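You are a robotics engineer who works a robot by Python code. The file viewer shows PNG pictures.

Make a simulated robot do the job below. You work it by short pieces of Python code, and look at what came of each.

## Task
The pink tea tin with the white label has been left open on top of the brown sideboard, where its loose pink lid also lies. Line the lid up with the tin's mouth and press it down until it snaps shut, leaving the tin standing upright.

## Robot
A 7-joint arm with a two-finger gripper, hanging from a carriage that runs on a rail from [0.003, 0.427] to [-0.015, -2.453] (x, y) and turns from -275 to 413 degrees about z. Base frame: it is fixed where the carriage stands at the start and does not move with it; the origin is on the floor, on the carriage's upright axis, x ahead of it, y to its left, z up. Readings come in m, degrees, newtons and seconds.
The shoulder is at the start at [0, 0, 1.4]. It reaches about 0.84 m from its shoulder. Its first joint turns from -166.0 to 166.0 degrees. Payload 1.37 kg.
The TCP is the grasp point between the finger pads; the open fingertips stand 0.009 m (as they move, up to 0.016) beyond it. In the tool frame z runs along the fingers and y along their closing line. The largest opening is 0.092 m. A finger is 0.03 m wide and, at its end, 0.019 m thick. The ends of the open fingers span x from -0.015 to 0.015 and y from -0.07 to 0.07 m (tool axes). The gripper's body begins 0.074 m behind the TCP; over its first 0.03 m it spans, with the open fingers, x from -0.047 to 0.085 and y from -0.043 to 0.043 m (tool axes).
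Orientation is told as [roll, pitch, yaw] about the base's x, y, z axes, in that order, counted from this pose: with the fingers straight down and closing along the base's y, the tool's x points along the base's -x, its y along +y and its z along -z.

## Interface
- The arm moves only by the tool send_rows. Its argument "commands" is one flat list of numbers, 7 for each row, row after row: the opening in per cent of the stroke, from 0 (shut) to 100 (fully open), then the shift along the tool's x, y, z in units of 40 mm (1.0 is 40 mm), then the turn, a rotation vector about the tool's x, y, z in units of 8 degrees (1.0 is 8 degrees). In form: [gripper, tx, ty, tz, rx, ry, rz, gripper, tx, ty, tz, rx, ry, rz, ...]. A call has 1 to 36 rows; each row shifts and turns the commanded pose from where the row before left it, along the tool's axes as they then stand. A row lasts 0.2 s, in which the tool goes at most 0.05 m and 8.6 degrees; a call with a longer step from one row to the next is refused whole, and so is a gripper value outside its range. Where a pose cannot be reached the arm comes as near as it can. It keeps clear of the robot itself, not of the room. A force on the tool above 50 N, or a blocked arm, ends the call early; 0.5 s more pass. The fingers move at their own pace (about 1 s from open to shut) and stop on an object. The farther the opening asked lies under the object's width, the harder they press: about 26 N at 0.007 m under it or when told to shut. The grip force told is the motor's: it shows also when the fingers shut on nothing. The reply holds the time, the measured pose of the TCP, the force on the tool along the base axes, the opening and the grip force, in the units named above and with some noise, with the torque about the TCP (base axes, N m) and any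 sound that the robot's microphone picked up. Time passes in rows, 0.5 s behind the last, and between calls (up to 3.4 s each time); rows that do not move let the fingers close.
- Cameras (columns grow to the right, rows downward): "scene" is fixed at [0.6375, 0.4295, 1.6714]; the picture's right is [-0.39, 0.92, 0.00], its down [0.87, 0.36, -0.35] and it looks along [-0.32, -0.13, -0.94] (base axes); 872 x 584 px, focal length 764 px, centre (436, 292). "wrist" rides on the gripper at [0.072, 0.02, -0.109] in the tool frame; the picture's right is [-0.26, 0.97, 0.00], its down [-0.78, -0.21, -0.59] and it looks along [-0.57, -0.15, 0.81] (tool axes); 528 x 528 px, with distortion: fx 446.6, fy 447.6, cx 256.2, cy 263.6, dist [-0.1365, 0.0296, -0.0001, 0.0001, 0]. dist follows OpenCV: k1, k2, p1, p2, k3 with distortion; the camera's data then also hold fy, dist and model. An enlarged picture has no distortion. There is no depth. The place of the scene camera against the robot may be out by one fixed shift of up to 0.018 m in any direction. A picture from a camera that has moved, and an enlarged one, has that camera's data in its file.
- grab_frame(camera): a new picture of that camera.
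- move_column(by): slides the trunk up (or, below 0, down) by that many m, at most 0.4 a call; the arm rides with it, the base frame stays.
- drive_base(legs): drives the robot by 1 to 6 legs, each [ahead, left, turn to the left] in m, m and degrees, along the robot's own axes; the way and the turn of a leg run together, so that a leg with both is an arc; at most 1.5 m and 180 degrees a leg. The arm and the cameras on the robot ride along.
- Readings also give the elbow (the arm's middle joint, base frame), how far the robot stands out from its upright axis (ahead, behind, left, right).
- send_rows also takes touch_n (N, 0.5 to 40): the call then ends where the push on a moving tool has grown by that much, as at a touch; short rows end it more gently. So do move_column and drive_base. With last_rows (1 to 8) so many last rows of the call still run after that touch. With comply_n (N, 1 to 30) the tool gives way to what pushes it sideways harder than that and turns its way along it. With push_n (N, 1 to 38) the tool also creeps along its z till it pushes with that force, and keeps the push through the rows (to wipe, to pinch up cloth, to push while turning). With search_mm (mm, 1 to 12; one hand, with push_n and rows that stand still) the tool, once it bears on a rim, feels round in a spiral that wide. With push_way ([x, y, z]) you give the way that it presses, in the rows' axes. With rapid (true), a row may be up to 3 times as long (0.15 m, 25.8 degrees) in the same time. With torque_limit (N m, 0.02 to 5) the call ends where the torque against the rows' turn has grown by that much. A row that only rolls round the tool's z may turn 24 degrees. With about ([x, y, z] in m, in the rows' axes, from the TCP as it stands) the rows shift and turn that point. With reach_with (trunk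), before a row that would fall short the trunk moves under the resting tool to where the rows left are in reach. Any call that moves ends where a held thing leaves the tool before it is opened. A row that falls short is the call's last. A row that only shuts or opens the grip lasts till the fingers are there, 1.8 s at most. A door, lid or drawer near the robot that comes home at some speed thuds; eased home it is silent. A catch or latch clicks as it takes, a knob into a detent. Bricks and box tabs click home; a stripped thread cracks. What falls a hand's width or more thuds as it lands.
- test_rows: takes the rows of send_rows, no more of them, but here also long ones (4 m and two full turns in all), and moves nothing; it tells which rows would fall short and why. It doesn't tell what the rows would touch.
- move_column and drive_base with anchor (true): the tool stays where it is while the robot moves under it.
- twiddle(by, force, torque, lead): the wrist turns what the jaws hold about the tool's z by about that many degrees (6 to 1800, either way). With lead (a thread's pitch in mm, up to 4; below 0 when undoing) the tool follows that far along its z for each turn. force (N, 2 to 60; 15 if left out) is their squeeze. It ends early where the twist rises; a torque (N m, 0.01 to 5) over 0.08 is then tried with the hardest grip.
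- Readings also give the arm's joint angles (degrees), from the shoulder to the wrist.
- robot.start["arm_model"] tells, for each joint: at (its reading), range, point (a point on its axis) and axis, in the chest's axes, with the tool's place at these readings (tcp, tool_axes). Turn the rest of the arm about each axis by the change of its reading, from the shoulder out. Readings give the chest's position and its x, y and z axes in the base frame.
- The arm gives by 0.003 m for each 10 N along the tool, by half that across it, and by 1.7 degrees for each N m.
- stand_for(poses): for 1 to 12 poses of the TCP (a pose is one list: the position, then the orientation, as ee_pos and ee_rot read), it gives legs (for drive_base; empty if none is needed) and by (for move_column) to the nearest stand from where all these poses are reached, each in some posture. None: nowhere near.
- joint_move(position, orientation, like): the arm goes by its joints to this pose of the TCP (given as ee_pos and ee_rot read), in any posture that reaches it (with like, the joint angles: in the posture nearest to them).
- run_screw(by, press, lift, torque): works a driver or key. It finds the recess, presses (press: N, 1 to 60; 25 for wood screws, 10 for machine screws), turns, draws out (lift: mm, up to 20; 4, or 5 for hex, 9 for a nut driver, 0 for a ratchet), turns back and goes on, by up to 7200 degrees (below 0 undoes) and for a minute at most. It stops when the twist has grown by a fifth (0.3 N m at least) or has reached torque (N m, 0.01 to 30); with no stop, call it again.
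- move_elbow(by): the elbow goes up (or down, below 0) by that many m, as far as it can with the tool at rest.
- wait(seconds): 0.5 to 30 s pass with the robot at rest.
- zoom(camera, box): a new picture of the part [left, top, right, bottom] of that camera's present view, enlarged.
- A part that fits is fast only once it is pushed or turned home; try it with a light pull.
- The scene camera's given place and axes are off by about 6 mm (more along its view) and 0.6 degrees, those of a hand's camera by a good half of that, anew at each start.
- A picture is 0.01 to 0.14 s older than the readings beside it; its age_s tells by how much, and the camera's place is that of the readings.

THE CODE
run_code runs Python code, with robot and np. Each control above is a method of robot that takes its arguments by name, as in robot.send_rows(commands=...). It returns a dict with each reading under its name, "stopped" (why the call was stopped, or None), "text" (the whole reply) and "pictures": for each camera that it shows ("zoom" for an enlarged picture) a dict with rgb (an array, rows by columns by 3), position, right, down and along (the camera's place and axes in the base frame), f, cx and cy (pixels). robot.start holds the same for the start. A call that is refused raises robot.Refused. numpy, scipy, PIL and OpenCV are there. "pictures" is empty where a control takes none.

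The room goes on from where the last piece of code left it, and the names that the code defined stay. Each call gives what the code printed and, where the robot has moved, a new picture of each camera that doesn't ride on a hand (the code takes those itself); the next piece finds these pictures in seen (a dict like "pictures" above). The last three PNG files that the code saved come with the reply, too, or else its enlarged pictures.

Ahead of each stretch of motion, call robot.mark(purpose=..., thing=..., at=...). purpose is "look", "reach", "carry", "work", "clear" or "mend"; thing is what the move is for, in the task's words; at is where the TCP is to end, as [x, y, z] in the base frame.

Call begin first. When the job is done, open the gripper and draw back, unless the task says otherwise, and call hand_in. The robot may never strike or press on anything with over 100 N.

Request:
begin()

```text
The code runs in /workdir/runs/start0.
clock: 0.0
ee_pos: [0.2382, 0.2777, 1.0995]
ee_rot: [0.1, -0.1, 0.0]
ft_force: [0.5, 0.6, 0.9]
torque: [-0.01, -0.04, -0.01]
gripper_width: 0.0916
gripper_force: 0.0
joint angles: [-58.8, -28.4, 93.6, 50.0, 0.0, -115.2, 58.8]
elbow: [0.0429, 0.0692, 1.2282]
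trunk travel left (down, up): [-0.438, 0.222]
robot x, y, heading: [-0.0004, 0.0002, -0.3]
stands out: [0.334, 0.114, 0.359, 0.145]
chest position: [0.0001, 0.0001, 1.4002]
chest axes: [[1.0, 0.0, 0.0], [0.0, 1.0, 0.0], [0.0, 0.0, 1.0]]
at 0 s; pictures: scene
```

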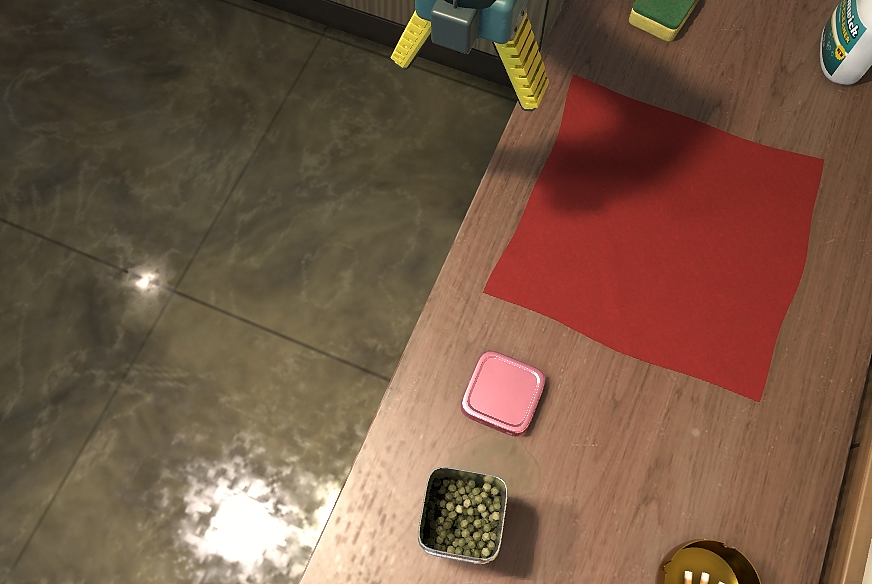

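```python
from PIL import Image
import json
print({k:v for k,v in robot.start.items() if k not in('pictures','text')})
sc=robot.start['pictures']['scene']
print({k:v for k,v in sc.items() if k!='rgb'})
z1=robot.zoom(camera='scene',box=[440,330,570,450])['pictures']['zoom']
z2=robot.zoom(camera='scene',box=[400,450,540,580])['pictures']['zoom']
w0=robot.grab_frame(camera='wrist')['pictures']['wrist']
for n,p in (('z1',z1),('z2',z2),('w0',w0)):
    Image.fromarray(p['rgb']).save(n+'.png'); print(n,p['rgb'].shape,{k:v for k,v in p.items() if k!='rgb'})
```

```text
{'stopped': None, 'clock': 0.0, 'ee_pos': [0.2382, 0.2777, 1.0995], 'ee_rot': [0.1, -0.1, 0.0], 'ft_force': [0.5, 0.6, 0.9], 'torque': [-0.01, -0.04, -0.01], 'gripper_width': 0.0916, 'gripper_force': 0.0, 'joint angles': [-58.8, -28.4, 93.6, 50.0, 0.0, -115.2, 58.8], 'elbow': [0.0429, 0.0692, 1.2282], 'trunk travel left (down, up)': [-0.438, 0.222], 'robot x, y, heading': [-0.0004, 0.0002, -0.3], 'stands out': [0.334, 0.114, 0.359, 0.145], 'chest position': [0.0001, 0.0001, 1.4002], 'chest axes': [[1.0, 0.0, 0.0], [0.0, 1.0, 0.0], [0.0, 0.0, 1.0]], 'arm_model': {'at': [-58.78, -28.4, 93.61, 49.95, 0.0, -115.17, 58.77], 'range': [[-164.0, 164.0], [-66.0, 124.0], [-26.0, 95.0], [2.0, 147.0], [-164.0, 164.0], [-115.0, 115.0], [-172.0, 172.0]], 'point': [[0.0, 0.0, 0.0983], [0.0, 0.0, 0.0], [-0.0384, -0.0634, -0.1371], [0.0425, 0.0702, -0.1706], [0.094, 0.1551, -0.1627], [0.2386, 0.2771, -0.0785], [0.2386, 0.2771, -0.1485]], 'axis': [[0.0, 0.0, -1.0], [0.8552, -0.5184, 0.0], [0.8552, -0.5184, 0.0], [0.8552, -0.5184, 0.0], [0.4692, 0.774, 0.4253], [0.8551, -0.5184, 0.0001], [0.0001, 0.0, -1.0]], 'slides': [False, False, False, False, False, False, False], 'tcp': [0.2386, 0.2771, -0.3015], 'tool_axes': [[-1.0, 0.0, -0.0001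], [0.0, 1.0, 0.0], [0.0001, 0.0, -1.0]]}}
{'position': array([0.6375, 0.4295, 1.6714]), 'right': array([-0.387 ,  0.9221,  0.    ]), 'down': array([ 0.8652,  0.3631, -0.3458]), 'along': array([-0.3188, -0.1338, -0.9383]), 'f': 764.5, 'cx': 436.0, 'cy': 292.0, 'age_s': 0.076}
z1 (584, 872, 3) {'position': array([0.6375, 0.4295, 1.6714]), 'right': array([-0.387 ,  0.9221,  0.    ]), 'down': array([ 0.8652,  0.3631, -0.3458]), 'along': array([-0.3188, -0.1338, -0.9383]), 'f': 3720.6, 'cx': 100.2, 'cy': -184.9, 'age_s': 0.076}
z2 (584, 872, 3) {'position': array([0.6375, 0.4295, 1.6714]), 'right': array([-0.387 ,  0.9221,  0.    ]), 'down': array([ 0.8652,  0.3631, -0.3458]), 'along': array([-0.3188, -0.1338, -0.9383]), 'f': 3434.4, 'cx': 283.3, 'cy': -709.8, 'age_s': 0.076}
w0 (528, 528, 3) {'position': array([0.1658, 0.2967, 1.2063]), 'right': array([ 0.2591,  0.9659, -0.0018]), 'down': array([ 0.7807, -0.2084,  0.589 ]), 'along': array([ 0.5686, -0.1539, -0.8081]), 'f': 446.6, 'cx': 256.2, 'cy': 263.6, 'fy': 447.6, 'dist': array([-1.365e-01,  2.960e-02, -1.000e-04,  1.000e-04,  0.000e+00]), 'model': 'radial', 'age_s': 0.045}
at 0 s; pictures: z1.png, z2.png, w0.png
```

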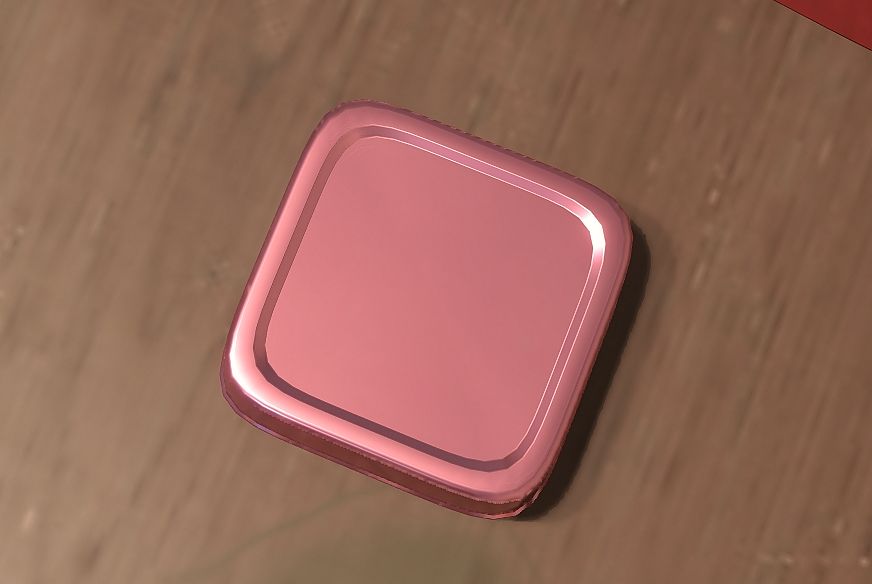

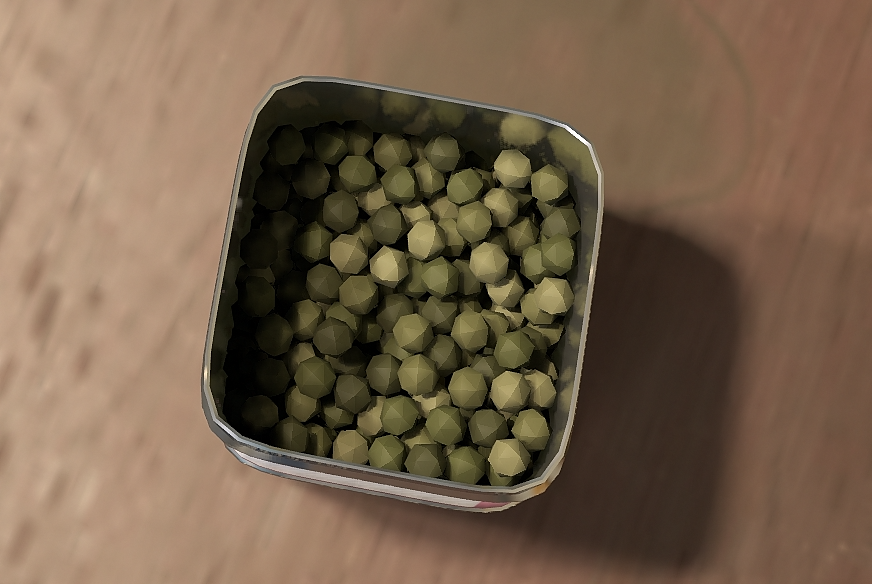

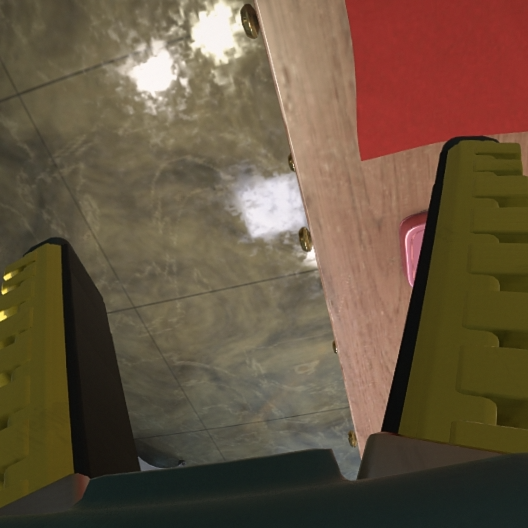

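```python
import cv2
from scipy.spatial.transform import Rotation as Rot
def ray(p,u,v):
    if 'dist' in p and p['dist'] is not None:
        K=np.array([[p['f'],0,p['cx']],[0,p.get('fy',p['f']),p['cy']],[0,0,1.]])
        x,y=cv2.undistortPoints(np.array([[[u,v]]],float),K,np.array(p['dist'],float))[0,0]
    else:
        x=(u-p['cx'])/p['f']; y=(v-p['cy'])/p['f']
    d=np.array(p['right'])*x+np.array(p['down'])*y+np.array(p['along'])
    return np.array(p['position'],float),d/np.linalg.norm(d)
def atz(p,u,v,z):
    o,d=ray(p,u,v); return o+d*(z-o[2])/d[2]
def proj(p,P):
    P=np.atleast_2d(P)-np.array(p['position'])
    x=P@np.array(p['right']);y=P@np.array(p['down']);z=P@np.array(p['along'])
    x=x/z;y=y/z
    if 'dist' in p and p['dist'] is not None:
        k1,k2,p1,p2,k3=p['dist'];r2=x*x+y*y;s=1+k1*r2+k2*r2**2+k3*r2**3
        x,y=x*s+2*p1*x*y+p2*(r2+2*x*x),y*s+p1*(r2+2*y*y)+2*p2*x*y
    return np.c_[p['f']*x+p['cx'],p.get('fy',p['f'])*y+p['cy']]
def tri(rs):
    A=np.zeros((3,3));b=np.zeros(3)
    for o,d in rs:
        M=np.eye(3)-np.outer(d,d);A+=M;b+=M@o
    P=np.linalg.solve(A,b)
    return P,[np.linalg.norm(np.cross(P-o,d)) for o,d in rs]
print(tri([ray(sc,484,292),ray(w0,361,160)]))
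zw=robot.zoom(camera='wrist',box=[300,130,460,300])['pictures']['zoom']
Image.fromarray(zw['rgb']).save('a.png')
zs=robot.zoom(camera='scene',box=[420,240,570,380])['pictures']['zoom']
Image.fromarray(zs['rgb']).save('b.png')
print(zw['rgb'].shape)
```

```text
(array([0.33607992, 0.35365822, 0.84094598]), [np.float64(0.008946291573206363), np.float64(0.008946291573206262)])
(528, 528, 3)
at 0 s; pictures: a.png, b.png
```

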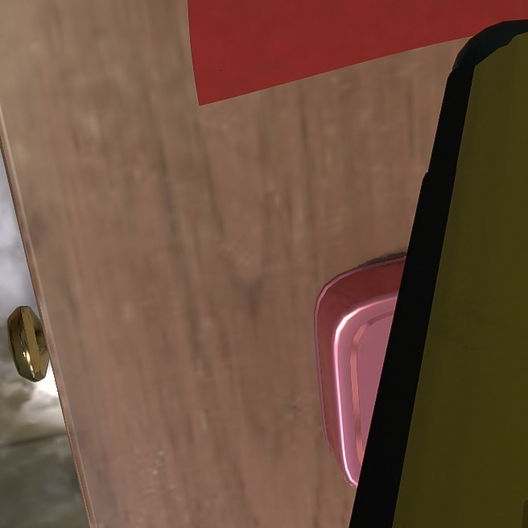

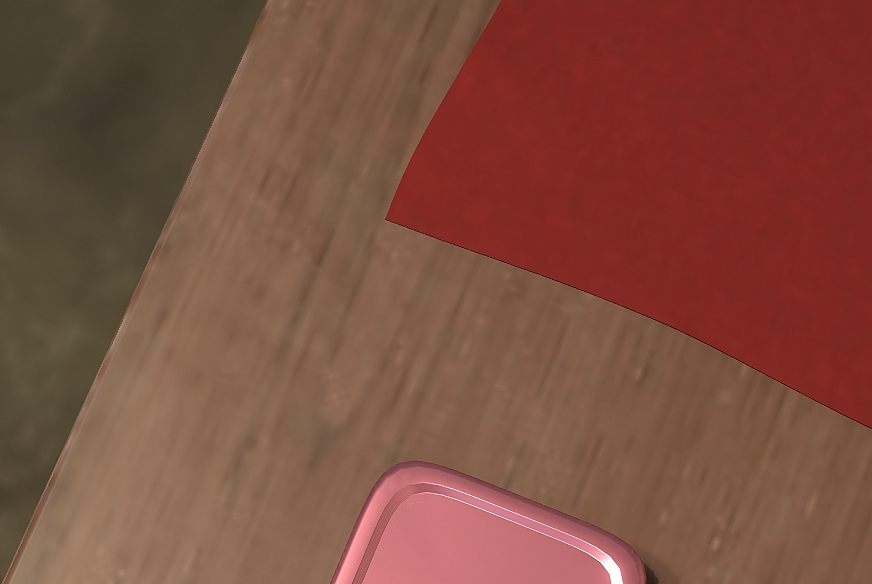

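```python
print(tri([ray(zs,385.5,219),ray(zw,199,104.5)]))
for z in (0.84,0.86,0.88):
    c=[atz(z1,u,v,z) for u,v in [(308,145),(231,335),(385,104),(590,182),(628,262),(550,470),(255,412),(470,498)]]
    print(z,np.round(c,4).tolist())
for z in (0.90,0.93,0.96):
    c=[atz(z2,u,v,z) for u,v in [(248,130),(204,370),(330,78),(545,119),(603,200),(566,445),(262,451),(490,492)]]
    print(z,np.round(c,4).tolist())
tcp=np.array(robot.start['ee_pos'])
for y in (-.07,-.046,.046,.07):
    print(y,proj(sc,[tcp+[x,y,-0.009] for x in(-.015,.015)]).round(1).tolist())
zg=robot.zoom(camera='scene',box=[375,0,565,127])['pictures']['zoom']
im=zg['rgb'].copy()
for y in (-.07,-.046,.046,.07):
    for u,v in proj(zg,[tcp+[x,y,-0.009] for x in(-.015,.015)]): cv2.circle(im,(int(u),int(v)),3,(255,0,0),-1)
Image.fromarray(im).save('a.png')
```

```text
(array([0.33702466, 0.35319634, 0.84092396]), [np.float64(0.008434695677307286), np.float64(0.00843469567730722)])
0.84 [[0.4112, 0.3865, 0.84], [0.4593, 0.3868, 0.84], [0.3952, 0.3993, 0.84], [0.3943, 0.4495, 0.84], [0.4086, 0.464, 0.84], [0.46, 0.4641, 0.84], [0.4734, 0.3984, 0.84], [0.4728, 0.4498, 0.84]]
0.86 [[0.4167, 0.3875, 0.86], [0.4636, 0.3878, 0.86], [0.4011, 0.4001, 0.86], [0.4002, 0.449, 0.86], [0.4141, 0.4631, 0.86], [0.4643, 0.4633, 0.86], [0.4774, 0.3991, 0.86], [0.4768, 0.4493, 0.86]]
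0.88 [[0.4221, 0.3886, 0.88], [0.4678, 0.3889, 0.88], [0.4069, 0.4008, 0.88], [0.406, 0.4485, 0.88], [0.4196, 0.4623, 0.88], [0.4686, 0.4624, 0.88], [0.4813, 0.3999, 0.88], [0.4807, 0.4489, 0.88]]
0.9 [[0.5596, 0.3884, 0.9], [0.6096, 0.3993, 0.9], [0.5423, 0.4007, 0.9], [0.5322, 0.4477, 0.9], [0.5434, 0.4656, 0.9], [0.5938, 0.4765, 0.9], [0.62, 0.4172, 0.9], [0.6089, 0.465, 0.9]]
0.93 [[0.5627, 0.39, 0.93], [0.6107, 0.4005, 0.93], [0.546, 0.4018, 0.93], [0.5363, 0.447, 0.93], [0.5471, 0.4642, 0.93], [0.5955, 0.4746, 0.93], [0.6207, 0.4177, 0.93], [0.61, 0.4636, 0.93]]
0.96 [[0.5657, 0.3916, 0.96], [0.6118, 0.4017, 0.96], [0.5497, 0.403, 0.96], [0.5404, 0.4463, 0.96], [0.5507, 0.4628, 0.96], [0.5972, 0.4728, 0.96], [0.6213, 0.4182, 0.96], [0.6111, 0.4622, 0.96]]
-0.07 [[388.2, 34.5], [374.8, 59.4]]
-0.046 [[412.0, 42.7], [398.9, 67.9]]
0.046 [[505.4, 75.3], [493.4, 101.3]]
0.07 [[530.3, 83.9], [518.6, 110.2]]
at 0 s; pictures: a.png
```

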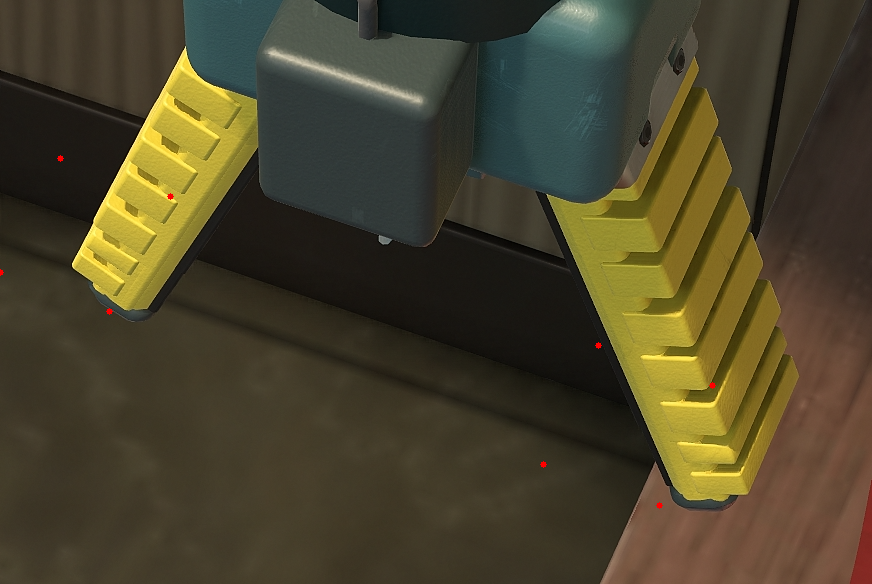

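```python
poses=[[0.43,0.41,1.06,0,0,0],[0.44,0.41,0.85,0,0,0],[0.44,0.41,1.0,0,0,0],[0.58,0.417,1.02,0,0,12],[0.58,0.417,0.93,0,0,12],[0.58,0.417,1.08,0,0,12]]
r=robot.stand_for(poses=poses);print(r)
R0=np.array([[-1,0,0],[0,1,0],[0,0,-1.]])
def Rof(rpy): return Rot.from_euler('xyz',rpy,degrees=True).as_matrix()@R0
def mkrows(p0,r0,way,step=0.04,astep=7.5):
    # way: list of (pos,rpy,grip[,n])
    rows=[];p=np.array(p0,float);R=Rof(r0)
    for w in way:
        p1=np.array(w[0],float);R1=Rof(w[1])
        rv=Rot.from_matrix(R.T@R1).as_rotvec()
        n=max(1,int(np.ceil(np.linalg.norm(p1-p)/step)),int(np.ceil(np.degrees(np.linalg.norm(rv))/astep)))
        if len(w)>3:n=max(n,w[3])
        d=(p1-p)/n
        for i in range(n):
            rows+= [w[2]]+list(R.T@d/0.04)+list(np.degrees(rv/n)/8)
            R=R@Rot.from_rotvec(rv/n).as_matrix()
        p=p1
    return [float(x) for x in rows]
print(robot.test_rows(commands=mkrows(robot.start['ee_pos'],[0,0,0],[(p[:3],p[3:],100) for p in poses],step=1,astep=90))['text'])
```

```text
{'stopped': None, 'text': 'legs: None\nby: None', 'legs': None, 'by': None, 'pictures': {}}
would fall short: row 2, 3, 4, 5, 6 (row 2: the arm is stretched; short by 0.187 m and 0.0 degrees; no clear posture reaches the last pose from here; with reach_with the robot looks for a place from which the rows are in reach)
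at 0 s; pictures: scene
```

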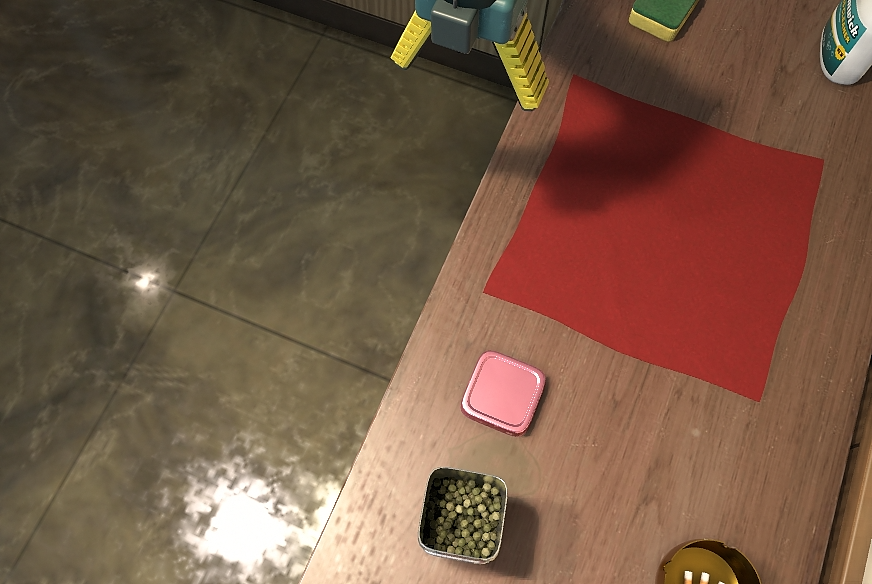

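```python
for p in poses: print(p,robot.stand_for(poses=[p])['text'].replace('\n',' '))
for s in ([1,2],[1,4],[1,3,4],[3,4],[1,2,3,4],[0,1,2]):
    print(s,robot.stand_for(poses=[poses[i] for i in s])['text'].replace('\n',' '))
```

```text
[0.43, 0.41, 1.06, 0, 0, 0] legs: [[0.0014, 0.2189, 0.0]] by: 0.0
[0.44, 0.41, 0.85, 0, 0, 0] legs: [[0.0014, 0.2189, 0.0]] by: -0.2
[0.44, 0.41, 1.0, 0, 0, 0] legs: [[0.0014, 0.2189, 0.0]] by: -0.1
[0.58, 0.417, 1.02, 0, 0, 12] legs: [[0.0023, 0.3689, 0.0]] by: -0.1
[0.58, 0.417, 0.93, 0, 0, 12] legs: [[0.0023, 0.3689, 0.0]] by: -0.2
[0.58, 0.417, 1.08, 0, 0, 12] legs: [[0.0023, 0.3689, 0.0]] by: -0.1
[1, 2] legs: [[0.0014, 0.2189, 0.0]] by: -0.2
[1, 4] legs: [[0.0023, 0.3689, 0.0]] by: -0.2
[1, 3, 4] legs: [[0.0023, 0.3689, 0.0]] by: -0.2
[3, 4] legs: [[0.0023, 0.3703, 0.0]] by: -0.2
[1, 2, 3, 4] legs: None by: None
[0, 1, 2] legs: [[0.0018, 0.2939, 0.0]] by: -0.1
at 0 s; pictures: scene
```

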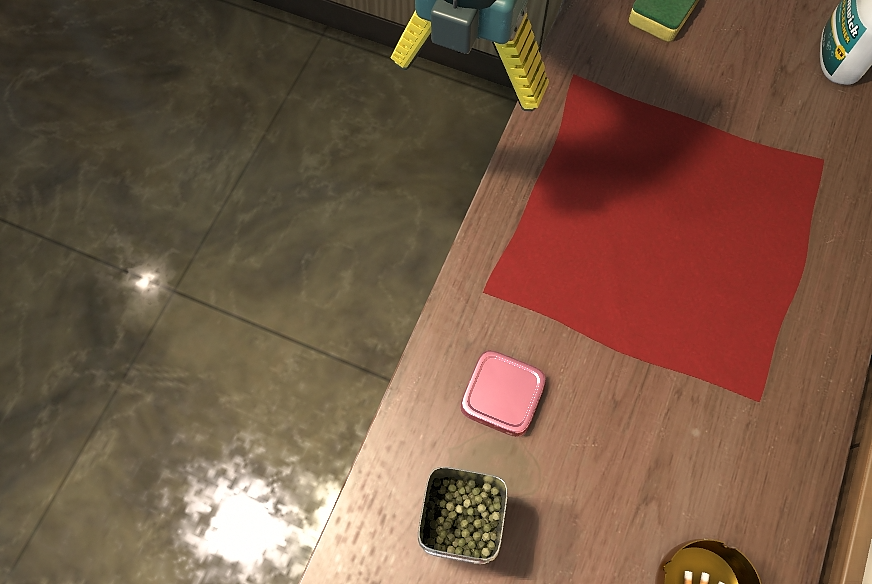

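```python
am=robot.start['arm_model']
def fk(q):
    T=np.eye(4);pts=[]
    for i in range(7):
        a=np.array(am['axis'][i]);a=a/np.linalg.norm(a);p=np.array(am['point'][i])
        pts.append(T[:3,:3]@p+T[:3,3])
        R=Rot.from_rotvec(a*np.radians(q[i]-am['at'][i])).as_matrix()
        M=np.eye(4);M[:3,:3]=R;M[:3,3]=p-R@p;T=T@M
    return T[:3,:3]@np.array(am['tcp'])+T[:3,3],T[:3,:3]@np.array(am['tool_axes']).T,np.array(pts)
S=sum(am['at'][i] for i in (1,2,3,5));print(S)
import collections
cell=collections.defaultdict(float)
P=np.array(am['point']);rr=lambda p:np.array([p[0]*.5184+p[1]*.8552,p[2]])
L=[rr(P[2])-rr(P[1]),rr(P[3])-rr(P[2]),rr(P[5])-rr(P[3])];L=[l[0]+1j*l[1] for l in L]
q2,q3,q4=np.meshgrid(np.arange(-66,124,1.),np.arange(-26,95,1.),np.arange(2,147,1.),indexing='ij')
q6=S-q2-q3-q4
a2=np.radians(q2-am['at'][1]);a3=a2+np.radians(q3-am['at'][2]);a4=a3+np.radians(q4-am['at'][3])
W=L[0]*np.exp(1j*a2)+L[1]*np.exp(1j*a3)+L[2]*np.exp(1j*a4)-0.223j
mg=np.minimum.reduce([q2+66,124-q2,q3+26,95-q3,q4-2,147-q4,115-abs(q6)])
ok=mg>=0
W=W[ok];mg=mg[ok]
for dz in np.arange(-0.1,-0.56,-0.02):
    m=abs(W.imag-dz)<0.003
    if m.any(): print(round(dz,2),W.real[m&(W.real>0)].min().round(3),W.real[m].max().round(3), [mg[m&(abs(W.real-r)<.004)].max().round(0) if (m&(abs(W.real-r)<.004)).any() else None for r in (.44,.46,.48,.5,.56,.58,.6)])
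```

```text
-0.00999999999999801
-0.1 0.557 0.597 [None, None, None, None, np.float64(1.0), np.float64(4.0), np.float64(9.0)]
-0.12 0.548 0.601 [None, None, None, None, np.float64(2.0), np.float64(5.0), np.float64(11.0)]
-0.14 0.535 0.603 [None, None, None, None, np.float64(3.0), np.float64(6.0), np.float64(13.0)]
-0.16 0.516 0.606 [None, None, None, None, np.float64(4.0), np.float64(7.0), np.float64(11.0)]
-0.18 0.487 0.608 [None, None, None, np.float64(1.0), np.float64(6.0), np.float64(8.0), np.float64(12.0)]
-0.2 0.458 0.609 [None, np.float64(1.0), np.float64(2.0), np.float64(3.0), np.float64(7.0), np.float64(9.0), np.float64(13.0)]
-0.22 0.449 0.609 [None, np.float64(3.0), np.float64(4.0), np.float64(4.0), np.float64(8.0), np.float64(11.0), np.float64(14.0)]
-0.24 0.437 0.609 [np.float64(1.0), np.float64(5.0), np.float64(5.0), np.float64(6.0), np.float64(10.0), np.float64(12.0), np.float64(16.0)]
-0.26 0.421 0.608 [np.float64(3.0), np.float64(6.0), np.float64(7.0), np.float64(8.0), np.float64(11.0), np.float64(13.0), np.float64(17.0)]
-0.28 0.4 0.606 [np.float64(5.0), np.float64(8.0), np.float64(9.0), np.float64(10.0), np.float64(13.0), np.float64(15.0), np.float64(20.0)]
-0.3 0.37 0.604 [np.float64(7.0), np.float64(10.0), np.float64(11.0), np.float64(11.0), np.float64(15.0), np.float64(17.0), np.float64(21.0)]
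-0.32 0.24 0.601 [np.float64(9.0), np.float64(12.0), np.float64(13.0), np.float64(13.0), np.float64(17.0), np.float64(19.0), np.float64(22.0)]
-0.34 0.21 0.598 [np.float64(12.0), np.float64(14.0), np.float64(14.0), np.float64(15.0), np.float64(18.0), np.float64(21.0), np.float64(20.0)]
-0.36 0.082 0.594 [np.float64(14.0), np.float64(16.0), np.float64(16.0), np.float64(17.0), np.float64(20.0), np.float64(23.0), None]
-0.38 0.074 0.589 [np.float64(17.0), np.float64(18.0), np.float64(18.0), np.float64(19.0), np.float64(23.0), np.float64(25.0), None]
-0.4 0.065 0.583 [np.float64(19.0), np.float64(20.0), np.float64(20.0), np.float64(21.0), np.float64(25.0), np.float64(25.0), None]
-0.42 0.052 0.577 [np.float64(22.0), np.float64(22.0), np.float64(22.0), np.float64(23.0), np.float64(28.0), np.float64(17.0), None]
-0.44 0.037 0.57 [np.float64(24.0), np.float64(24.0), np.float64(24.0), np.float64(24.0), np.float64(29.0), None, None]
-0.46 0.017 0.562 [np.float64(25.0), np.float64(26.0), np.float64(26.0), np.float64(27.0), np.float64(24.0), None, None]
-0.48 0.0 0.553 [np.float64(27.0), np.float64(28.0), np.float64(28.0), np.float64(29.0), None, None, None]
-0.5 0.0 0.544 [np.float64(29.0), np.float64(30.0), np.float64(30.0), np.float64(31.0), None, None, None]
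-0.52 0.0 0.533 [np.float64(31.0), np.float64(32.0), np.float64(33.0), np.float64(34.0), None, None, None]
-0.54 0.0 0.522 [np.float64(34.0), np.float64(34.0), np.float64(35.0), np.float64(33.0), None, None, None]
-0.56 0.0 0.509 [np.float64(36.0), np.float64(37.0), np.float64(36.0), np.float64(28.0), None, None, None]
at 0 s; pictures: none, as the robot has not moved
```

```python
zl=robot.zoom(camera='scene',box=[431,344,577,442])['pictures']['zoom']
zt=robot.zoom(camera='scene',box=[385,463,541,568])['pictures']['zoom']
def show(r):
    print({k:r[k] for k in ('stopped','clock','ee_pos','ee_rot','ft_force','torque','gripper_width','gripper_force','joint angles','chest position') if k in r})
    ex=[k for k in r if k not in robot.start and k!='text']
    for k in ex: print(k,r[k])
robot.mark(purpose='reach',thing='pink lid',at=[0.42,0.40,1.09])
r=robot.send_rows(commands=mkrows(robot.start['ee_pos'],[0,0,0],[([0.42,0.40,1.09],[0,0,0],100)]));show(r)
r=robot.drive_base(legs=[[0.0024,0.38,0]],anchor=True);show(r)
w1=robot.grab_frame(camera='wrist')['pictures']['wrist'];r1=r
Image.fromarray(w1['rgb']).save('a.png')
```

```text
{'stopped': None, 'clock': 1.8, 'ee_pos': [0.4215, 0.4, 1.0883], 'ee_rot': [0.0, 0.0, 0.0], 'ft_force': [0.4, 0.1, -0.6], 'torque': [-0.01, 0.02, 0.01], 'gripper_width': 0.0916, 'gripper_force': 0.0, 'joint angles': [-49.5, 55.2, 29.1, 8.9, 0.0, -93.3, 49.5], 'chest position': [0.0002, 0.0001, 1.4002]}
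joints allow a turn about the tool's z of [120.0, -220.0]
{'stopped': None, 'clock': 9.7, 'ee_pos': [0.4219, 0.3914, 1.0877], 'ee_rot': [0.0, 0.1, 0.2], 'ft_force': [-0.2, -0.2, 0.3], 'torque': [0.01, 0.01, 0.02], 'gripper_width': 0.0916, 'gripper_force': 0.0, 'joint angles': [-11.2, -10.0, 83.1, 38.7, 0.0, -111.9, 11.2], 'chest position': [0.0026, 0.3695, 1.3994]}
at 10 s; pictures: scene, a.png
```

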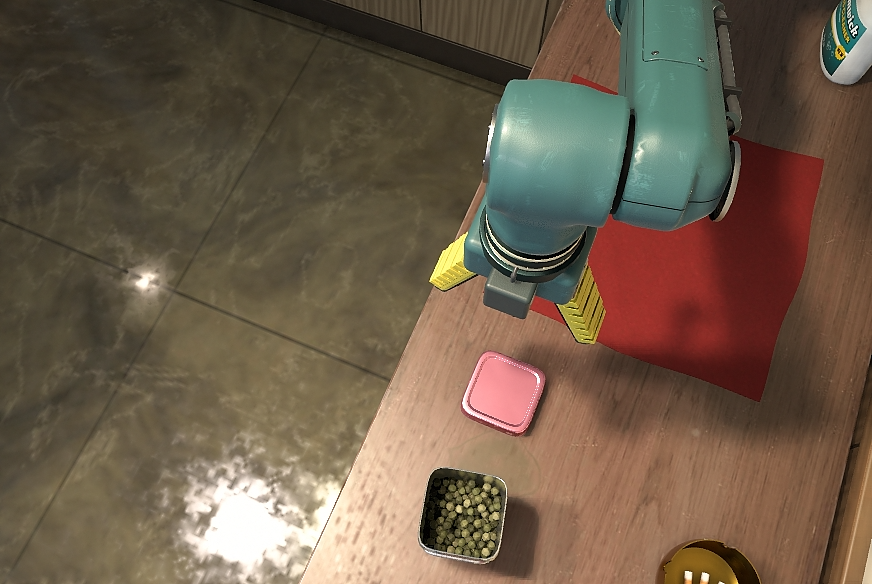

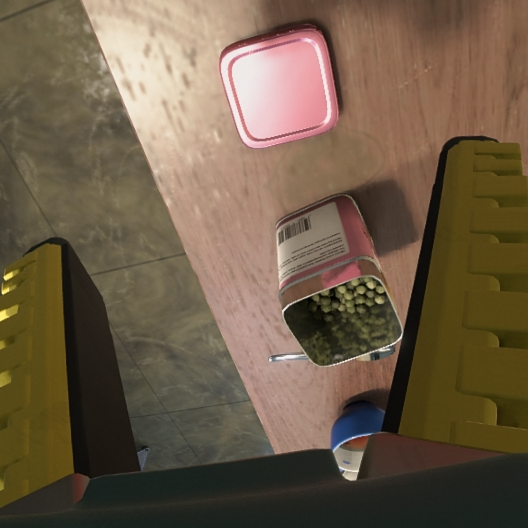

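```python
w1l=robot.zoom(camera='wrist',box=[205,12,355,162])['pictures']['zoom']
w1t=robot.zoom(camera='wrist',box=[245,185,435,375])['pictures']['zoom']
def sv(p,n,s=2): Image.fromarray(cv2.resize(p['rgb'],None,fx=s,fy=s,interpolation=cv2.INTER_CUBIC)).save(n)
sv(w1l,'a.png');sv(w1t,'b.png')
for p in (w1,w1l,w1t): print({k:v for k,v in p.items() if k!='rgb'})
```

```text
{'position': array([0.3497, 0.4093, 1.1963]), 'right': array([ 2.586e-01,  9.659e-01, -2.000e-04]), 'down': array([ 0.7807, -0.2089,  0.589 ]), 'along': array([ 0.5689, -0.1525, -0.8081]), 'f': 446.6, 'cx': 256.2, 'cy': 263.6, 'fy': 447.6, 'dist': array([-1.365e-01,  2.960e-02, -1.000e-04,  1.000e-04,  0.000e+00]), 'model': 'radial', 'age_s': 0.024}
{'position': array([0.3497, 0.4093, 1.1963]), 'right': array([ 2.586e-01,  9.659e-01, -2.000e-04]), 'down': array([ 0.7807, -0.2089,  0.589 ]), 'along': array([ 0.5689, -0.1525, -0.8081]), 'f': 1454.2, 'cx': 182.0, 'cy': 860.4, 'age_s': 0.024}
{'position': array([0.3497, 0.4093, 1.1963]), 'right': array([ 2.586e-01,  9.659e-01, -2.000e-04]), 'down': array([ 0.7807, -0.2089,  0.589 ]), 'along': array([ 0.5689, -0.1525, -0.8081]), 'f': 1204.3, 'cx': 30.4, 'cy': 217.8, 'age_s': 0.024}
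at 10 s; pictures: a.png, b.png
```

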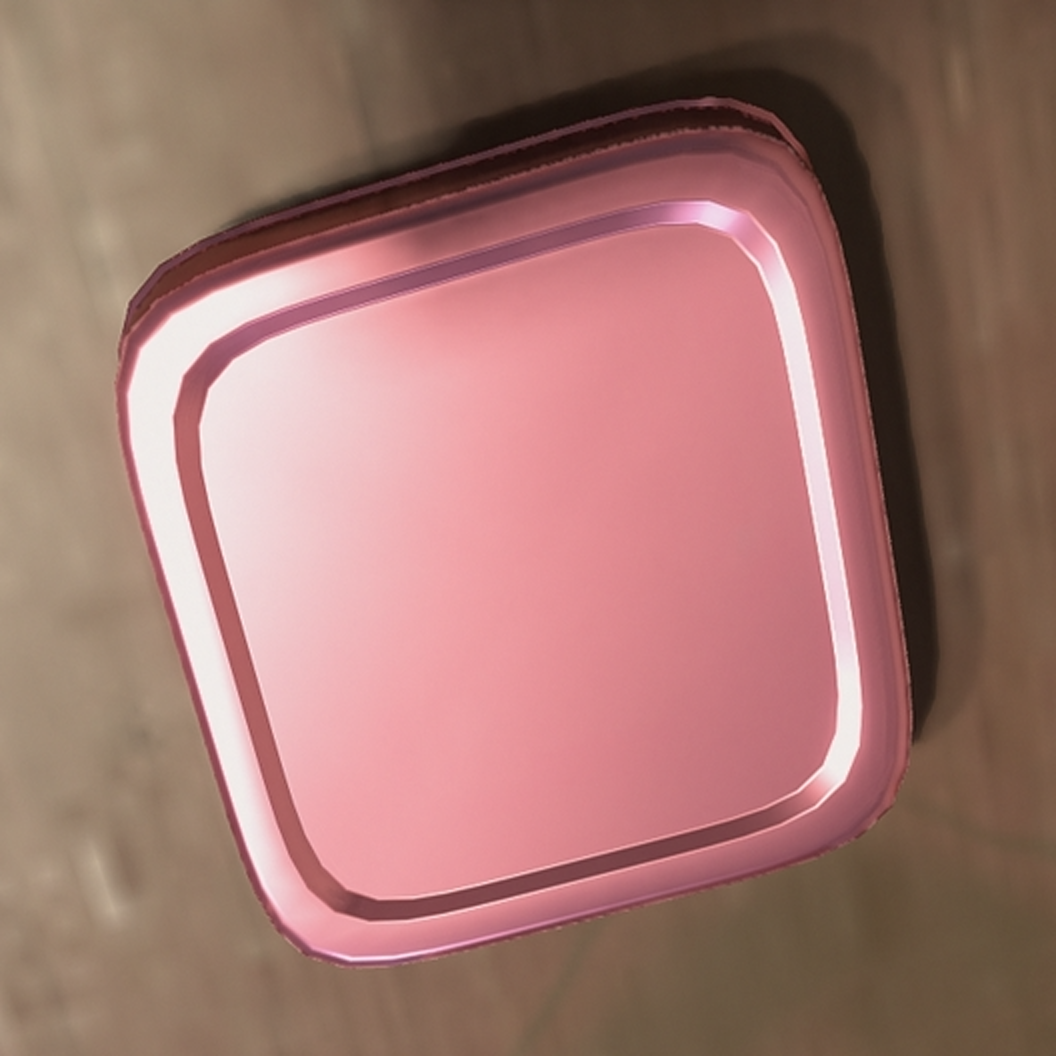

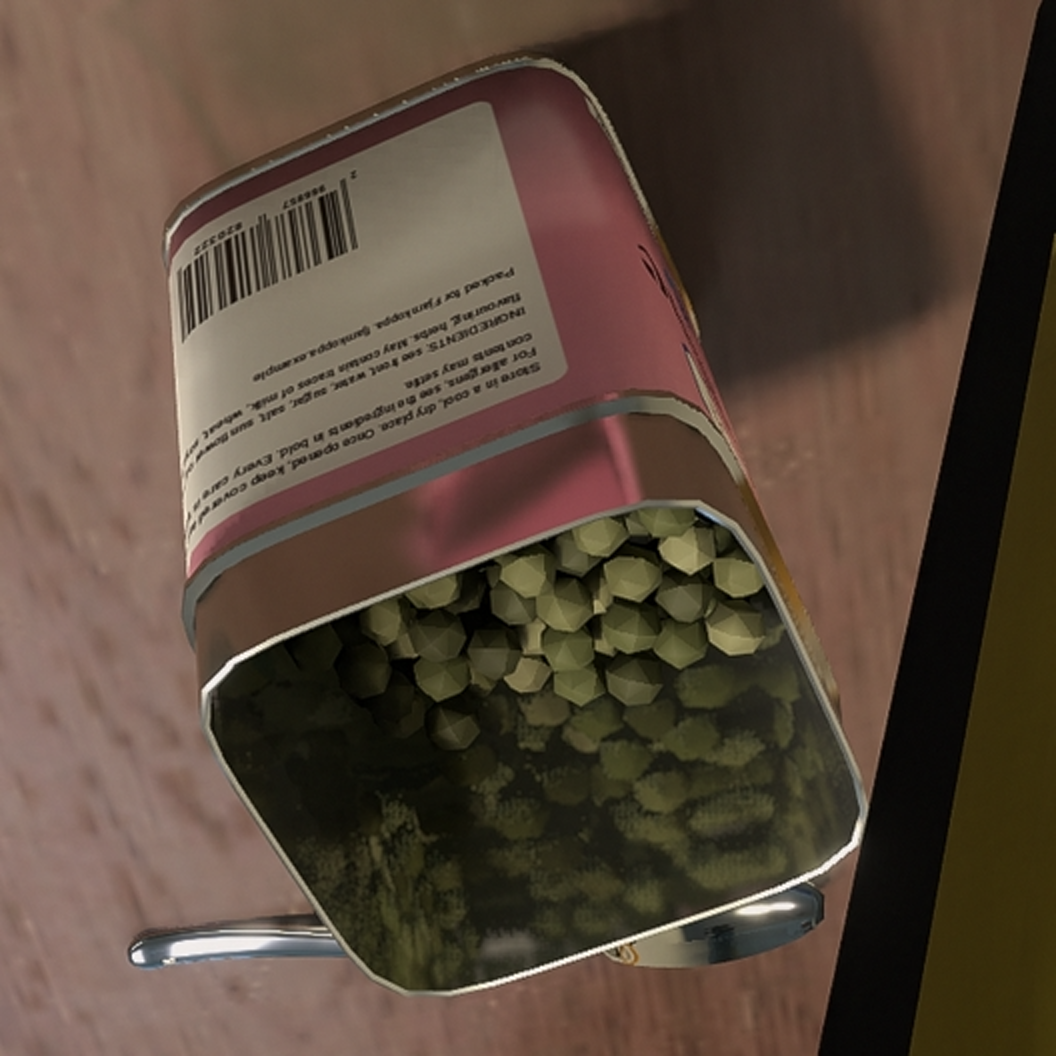

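```python
print('lid',tri([ray(w1l,520/2,565/2),ray(z1,430,297)]))
for z in (.83,.85,.87): print(atz(w1l,260,282.5,z))
# rim vertices: wrist(2x) <-> scene z2
pairs=[((700,503),(590,146)),((645,503),(565,125)),((742,530),(602,176)),((232,660),(277,85)),((203,693),(258,106)),((855,846),(545,486)),((407,992),(224,437))]
for a,b in pairs: print(tri([ray(w1t,a[0]/2,a[1]/2),ray(z2,*b)]))
```

```text
lid (array([0.43807344, 0.41446268, 0.85919343]), [np.float64(0.010881274244267311), np.float64(0.010881274244267358)])
[0.44548395 0.40308792 0.83      ]
[0.44025415 0.4034271  0.85      ]
[0.43502434 0.40376628 0.87      ]
(array([0.54317482, 0.44731027, 0.96349156]), [np.float64(0.009185555826608), np.float64(0.009185555826608094)])
(array([0.54115156, 0.44096693, 0.96394147]), [np.float64(0.00937519766741729), np.float64(0.009375197667417266)])
(array([0.54794899, 0.45166851, 0.96436517]), [np.float64(0.009122240414623138), np.float64(0.00912224041462333)])
(array([0.55469935, 0.38549157, 0.96266419]), [np.float64(0.008213052152272575), np.float64(0.008213052152272592)])
(array([0.55969868, 0.38206632, 0.9624027 ]), [np.float64(0.009715795082778188), np.float64(0.00971579508277824)])
(array([0.60716063, 0.46178793, 0.96448598]), [np.float64(0.009743208946107662), np.float64(0.009743208946107597)])
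(array([0.62130563, 0.3991736 , 0.96439427]), [np.float64(0.011233154209137248), np.float64(0.01123315420913727)])
at 10 s; pictures: none, as the robot has not moved
```

```python
robot.mark(purpose='reach',thing='pink lid',at=[0.422,0.392,0.98])
r=robot.move_column(by=-0.11);show(r);r2=r
w2=robot.grab_frame(camera='wrist')['pictures']['wrist']
sv(w2,'a.png');print({k:v for k,v in w2.items() if k!='rgb'})
```

```text
{'stopped': None, 'clock': 11.6, 'ee_pos': [0.4231, 0.3922, 0.9784], 'ee_rot': [0.0, 0.1, 0.2], 'ft_force': [0.3, 0.6, 0.3], 'torque': [0.02, -0.01, 0.01], 'gripper_width': 0.0916, 'gripper_force': 0.0, 'joint angles': [-11.2, -9.9, 82.6, 39.2, 0.0, -111.9, 11.2], 'chest position': [0.0018, 0.3709, 1.2919]}
{'position': array([0.3488, 0.41  , 1.088 ]), 'right': array([2.569e-01, 9.665e-01, 3.000e-04]), 'down': array([ 0.781 , -0.2078,  0.589 ]), 'along': array([ 0.5693, -0.1511, -0.8081]), 'f': 446.6, 'cx': 256.2, 'cy': 263.6, 'fy': 447.6, 'dist': array([-1.365e-01,  2.960e-02, -1.000e-04,  1.000e-04,  0.000e+00]), 'model': 'radial', 'age_s': 0.05}
at 12 s; pictures: scene, a.png
```

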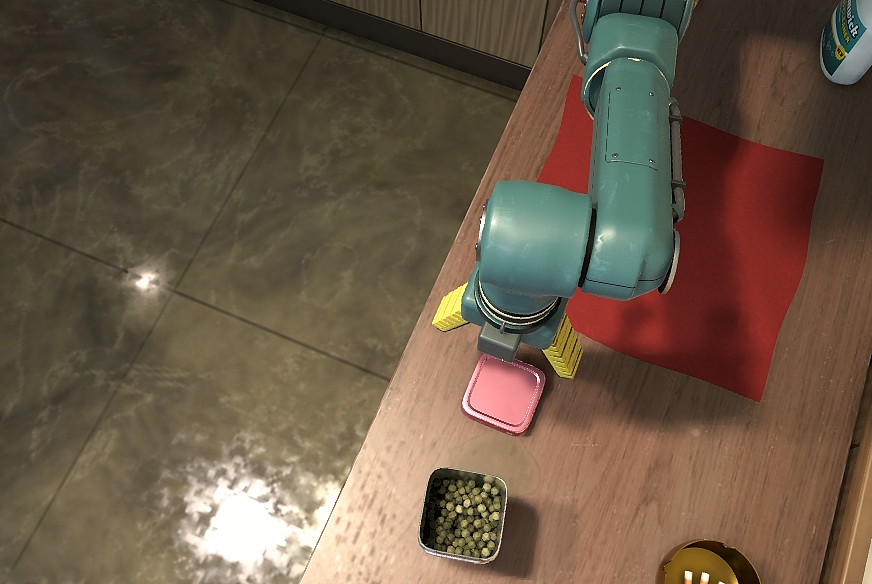

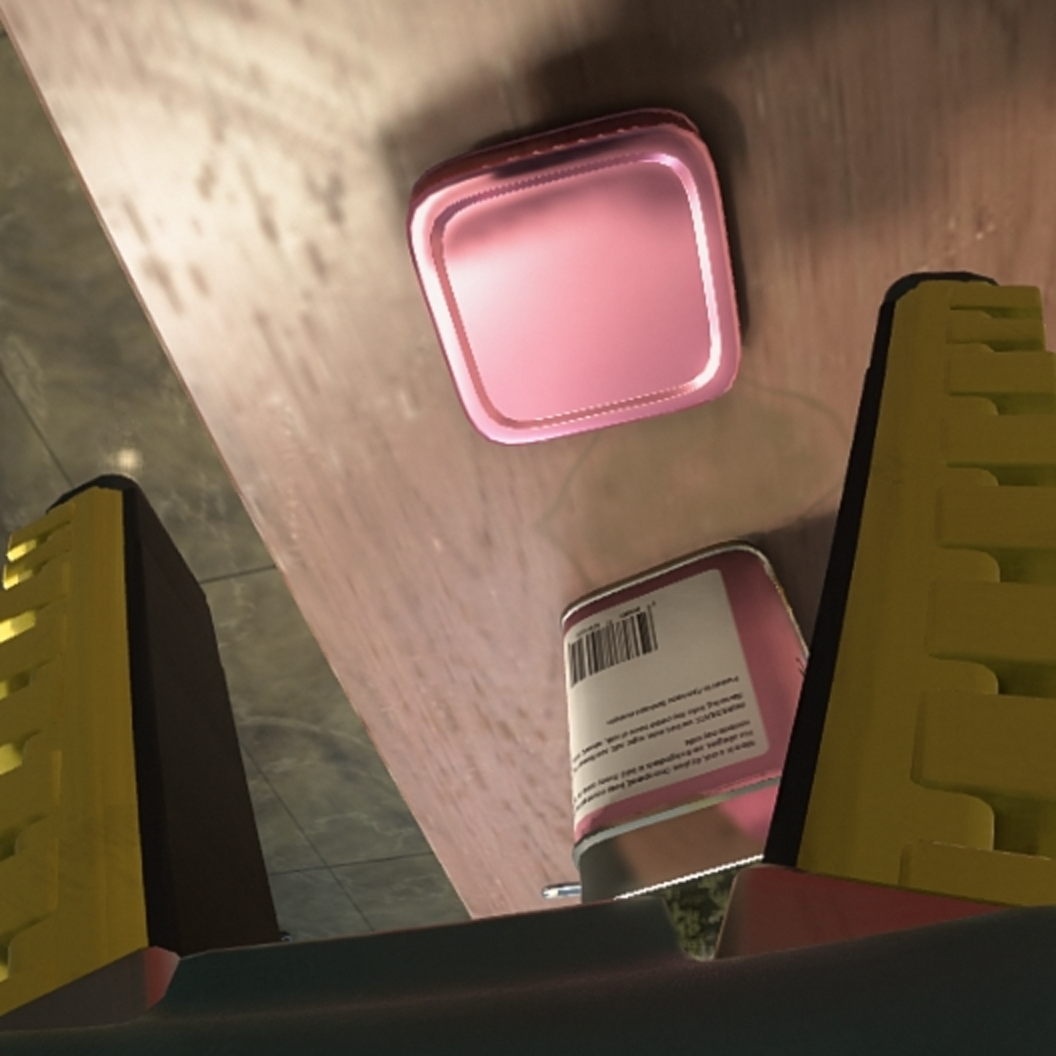

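```python
w2l=robot.zoom(camera='wrist',box=[192,42,384,234])['pictures']['zoom']
g=robot.zoom(camera='wrist',box=[240,260,450,470]);w2t=g['pictures']['zoom']
print(g['text']);print(w2t['position'],w2l['position'])
sv(w2l,'a.png');sv(w2t,'b.png')
for r_,w_ in ((robot.start,w0),(r1,w1),(r2,w2)):
    t,R,_=fk(r_['joint angles']);C=np.array(r_['chest axes']).T
    print(r_['ee_pos'],(w_['position']-Rof(r_['ee_rot'])@[.072,.02,-.109]).round(4),(C@t+r_['chest position']).round(4),r_['robot x, y, heading'],r_['chest axes'])
```

```text
2.38 times; it has an f, cx and cy of its own
[0.3488 0.41   1.088 ] [0.3488 0.41   1.088 ]
[0.2382, 0.2777, 1.0995] [0.238  0.2769 1.0974] [0.2386 0.2773 1.0989] [-0.0004, 0.0002, -0.3] [[1.0, 0.0, 0.0], [0.0, 1.0, 0.0], [0.0, 0.0, 1.0]]
[0.4219, 0.3914, 1.0877] [0.4216 0.3896 1.0872] [0.4218 0.3922 1.0868] [0.0023, 0.3696, 0.2] [[1.0, 0.0031, 0.0], [-0.0031, 1.0, 0.0001], [0.0, -0.0001, 1.0]]
[0.4231, 0.3922, 0.9784] [0.4207 0.3903 0.9789] [0.4214 0.3937 0.9786] [0.0023, 0.3696, 0.2] [[1.0, 0.0031, 0.0], [-0.0031, 1.0, 0.0], [0.0, 0.0, 1.0]]
at 12 s; pictures: a.png, b.png
```

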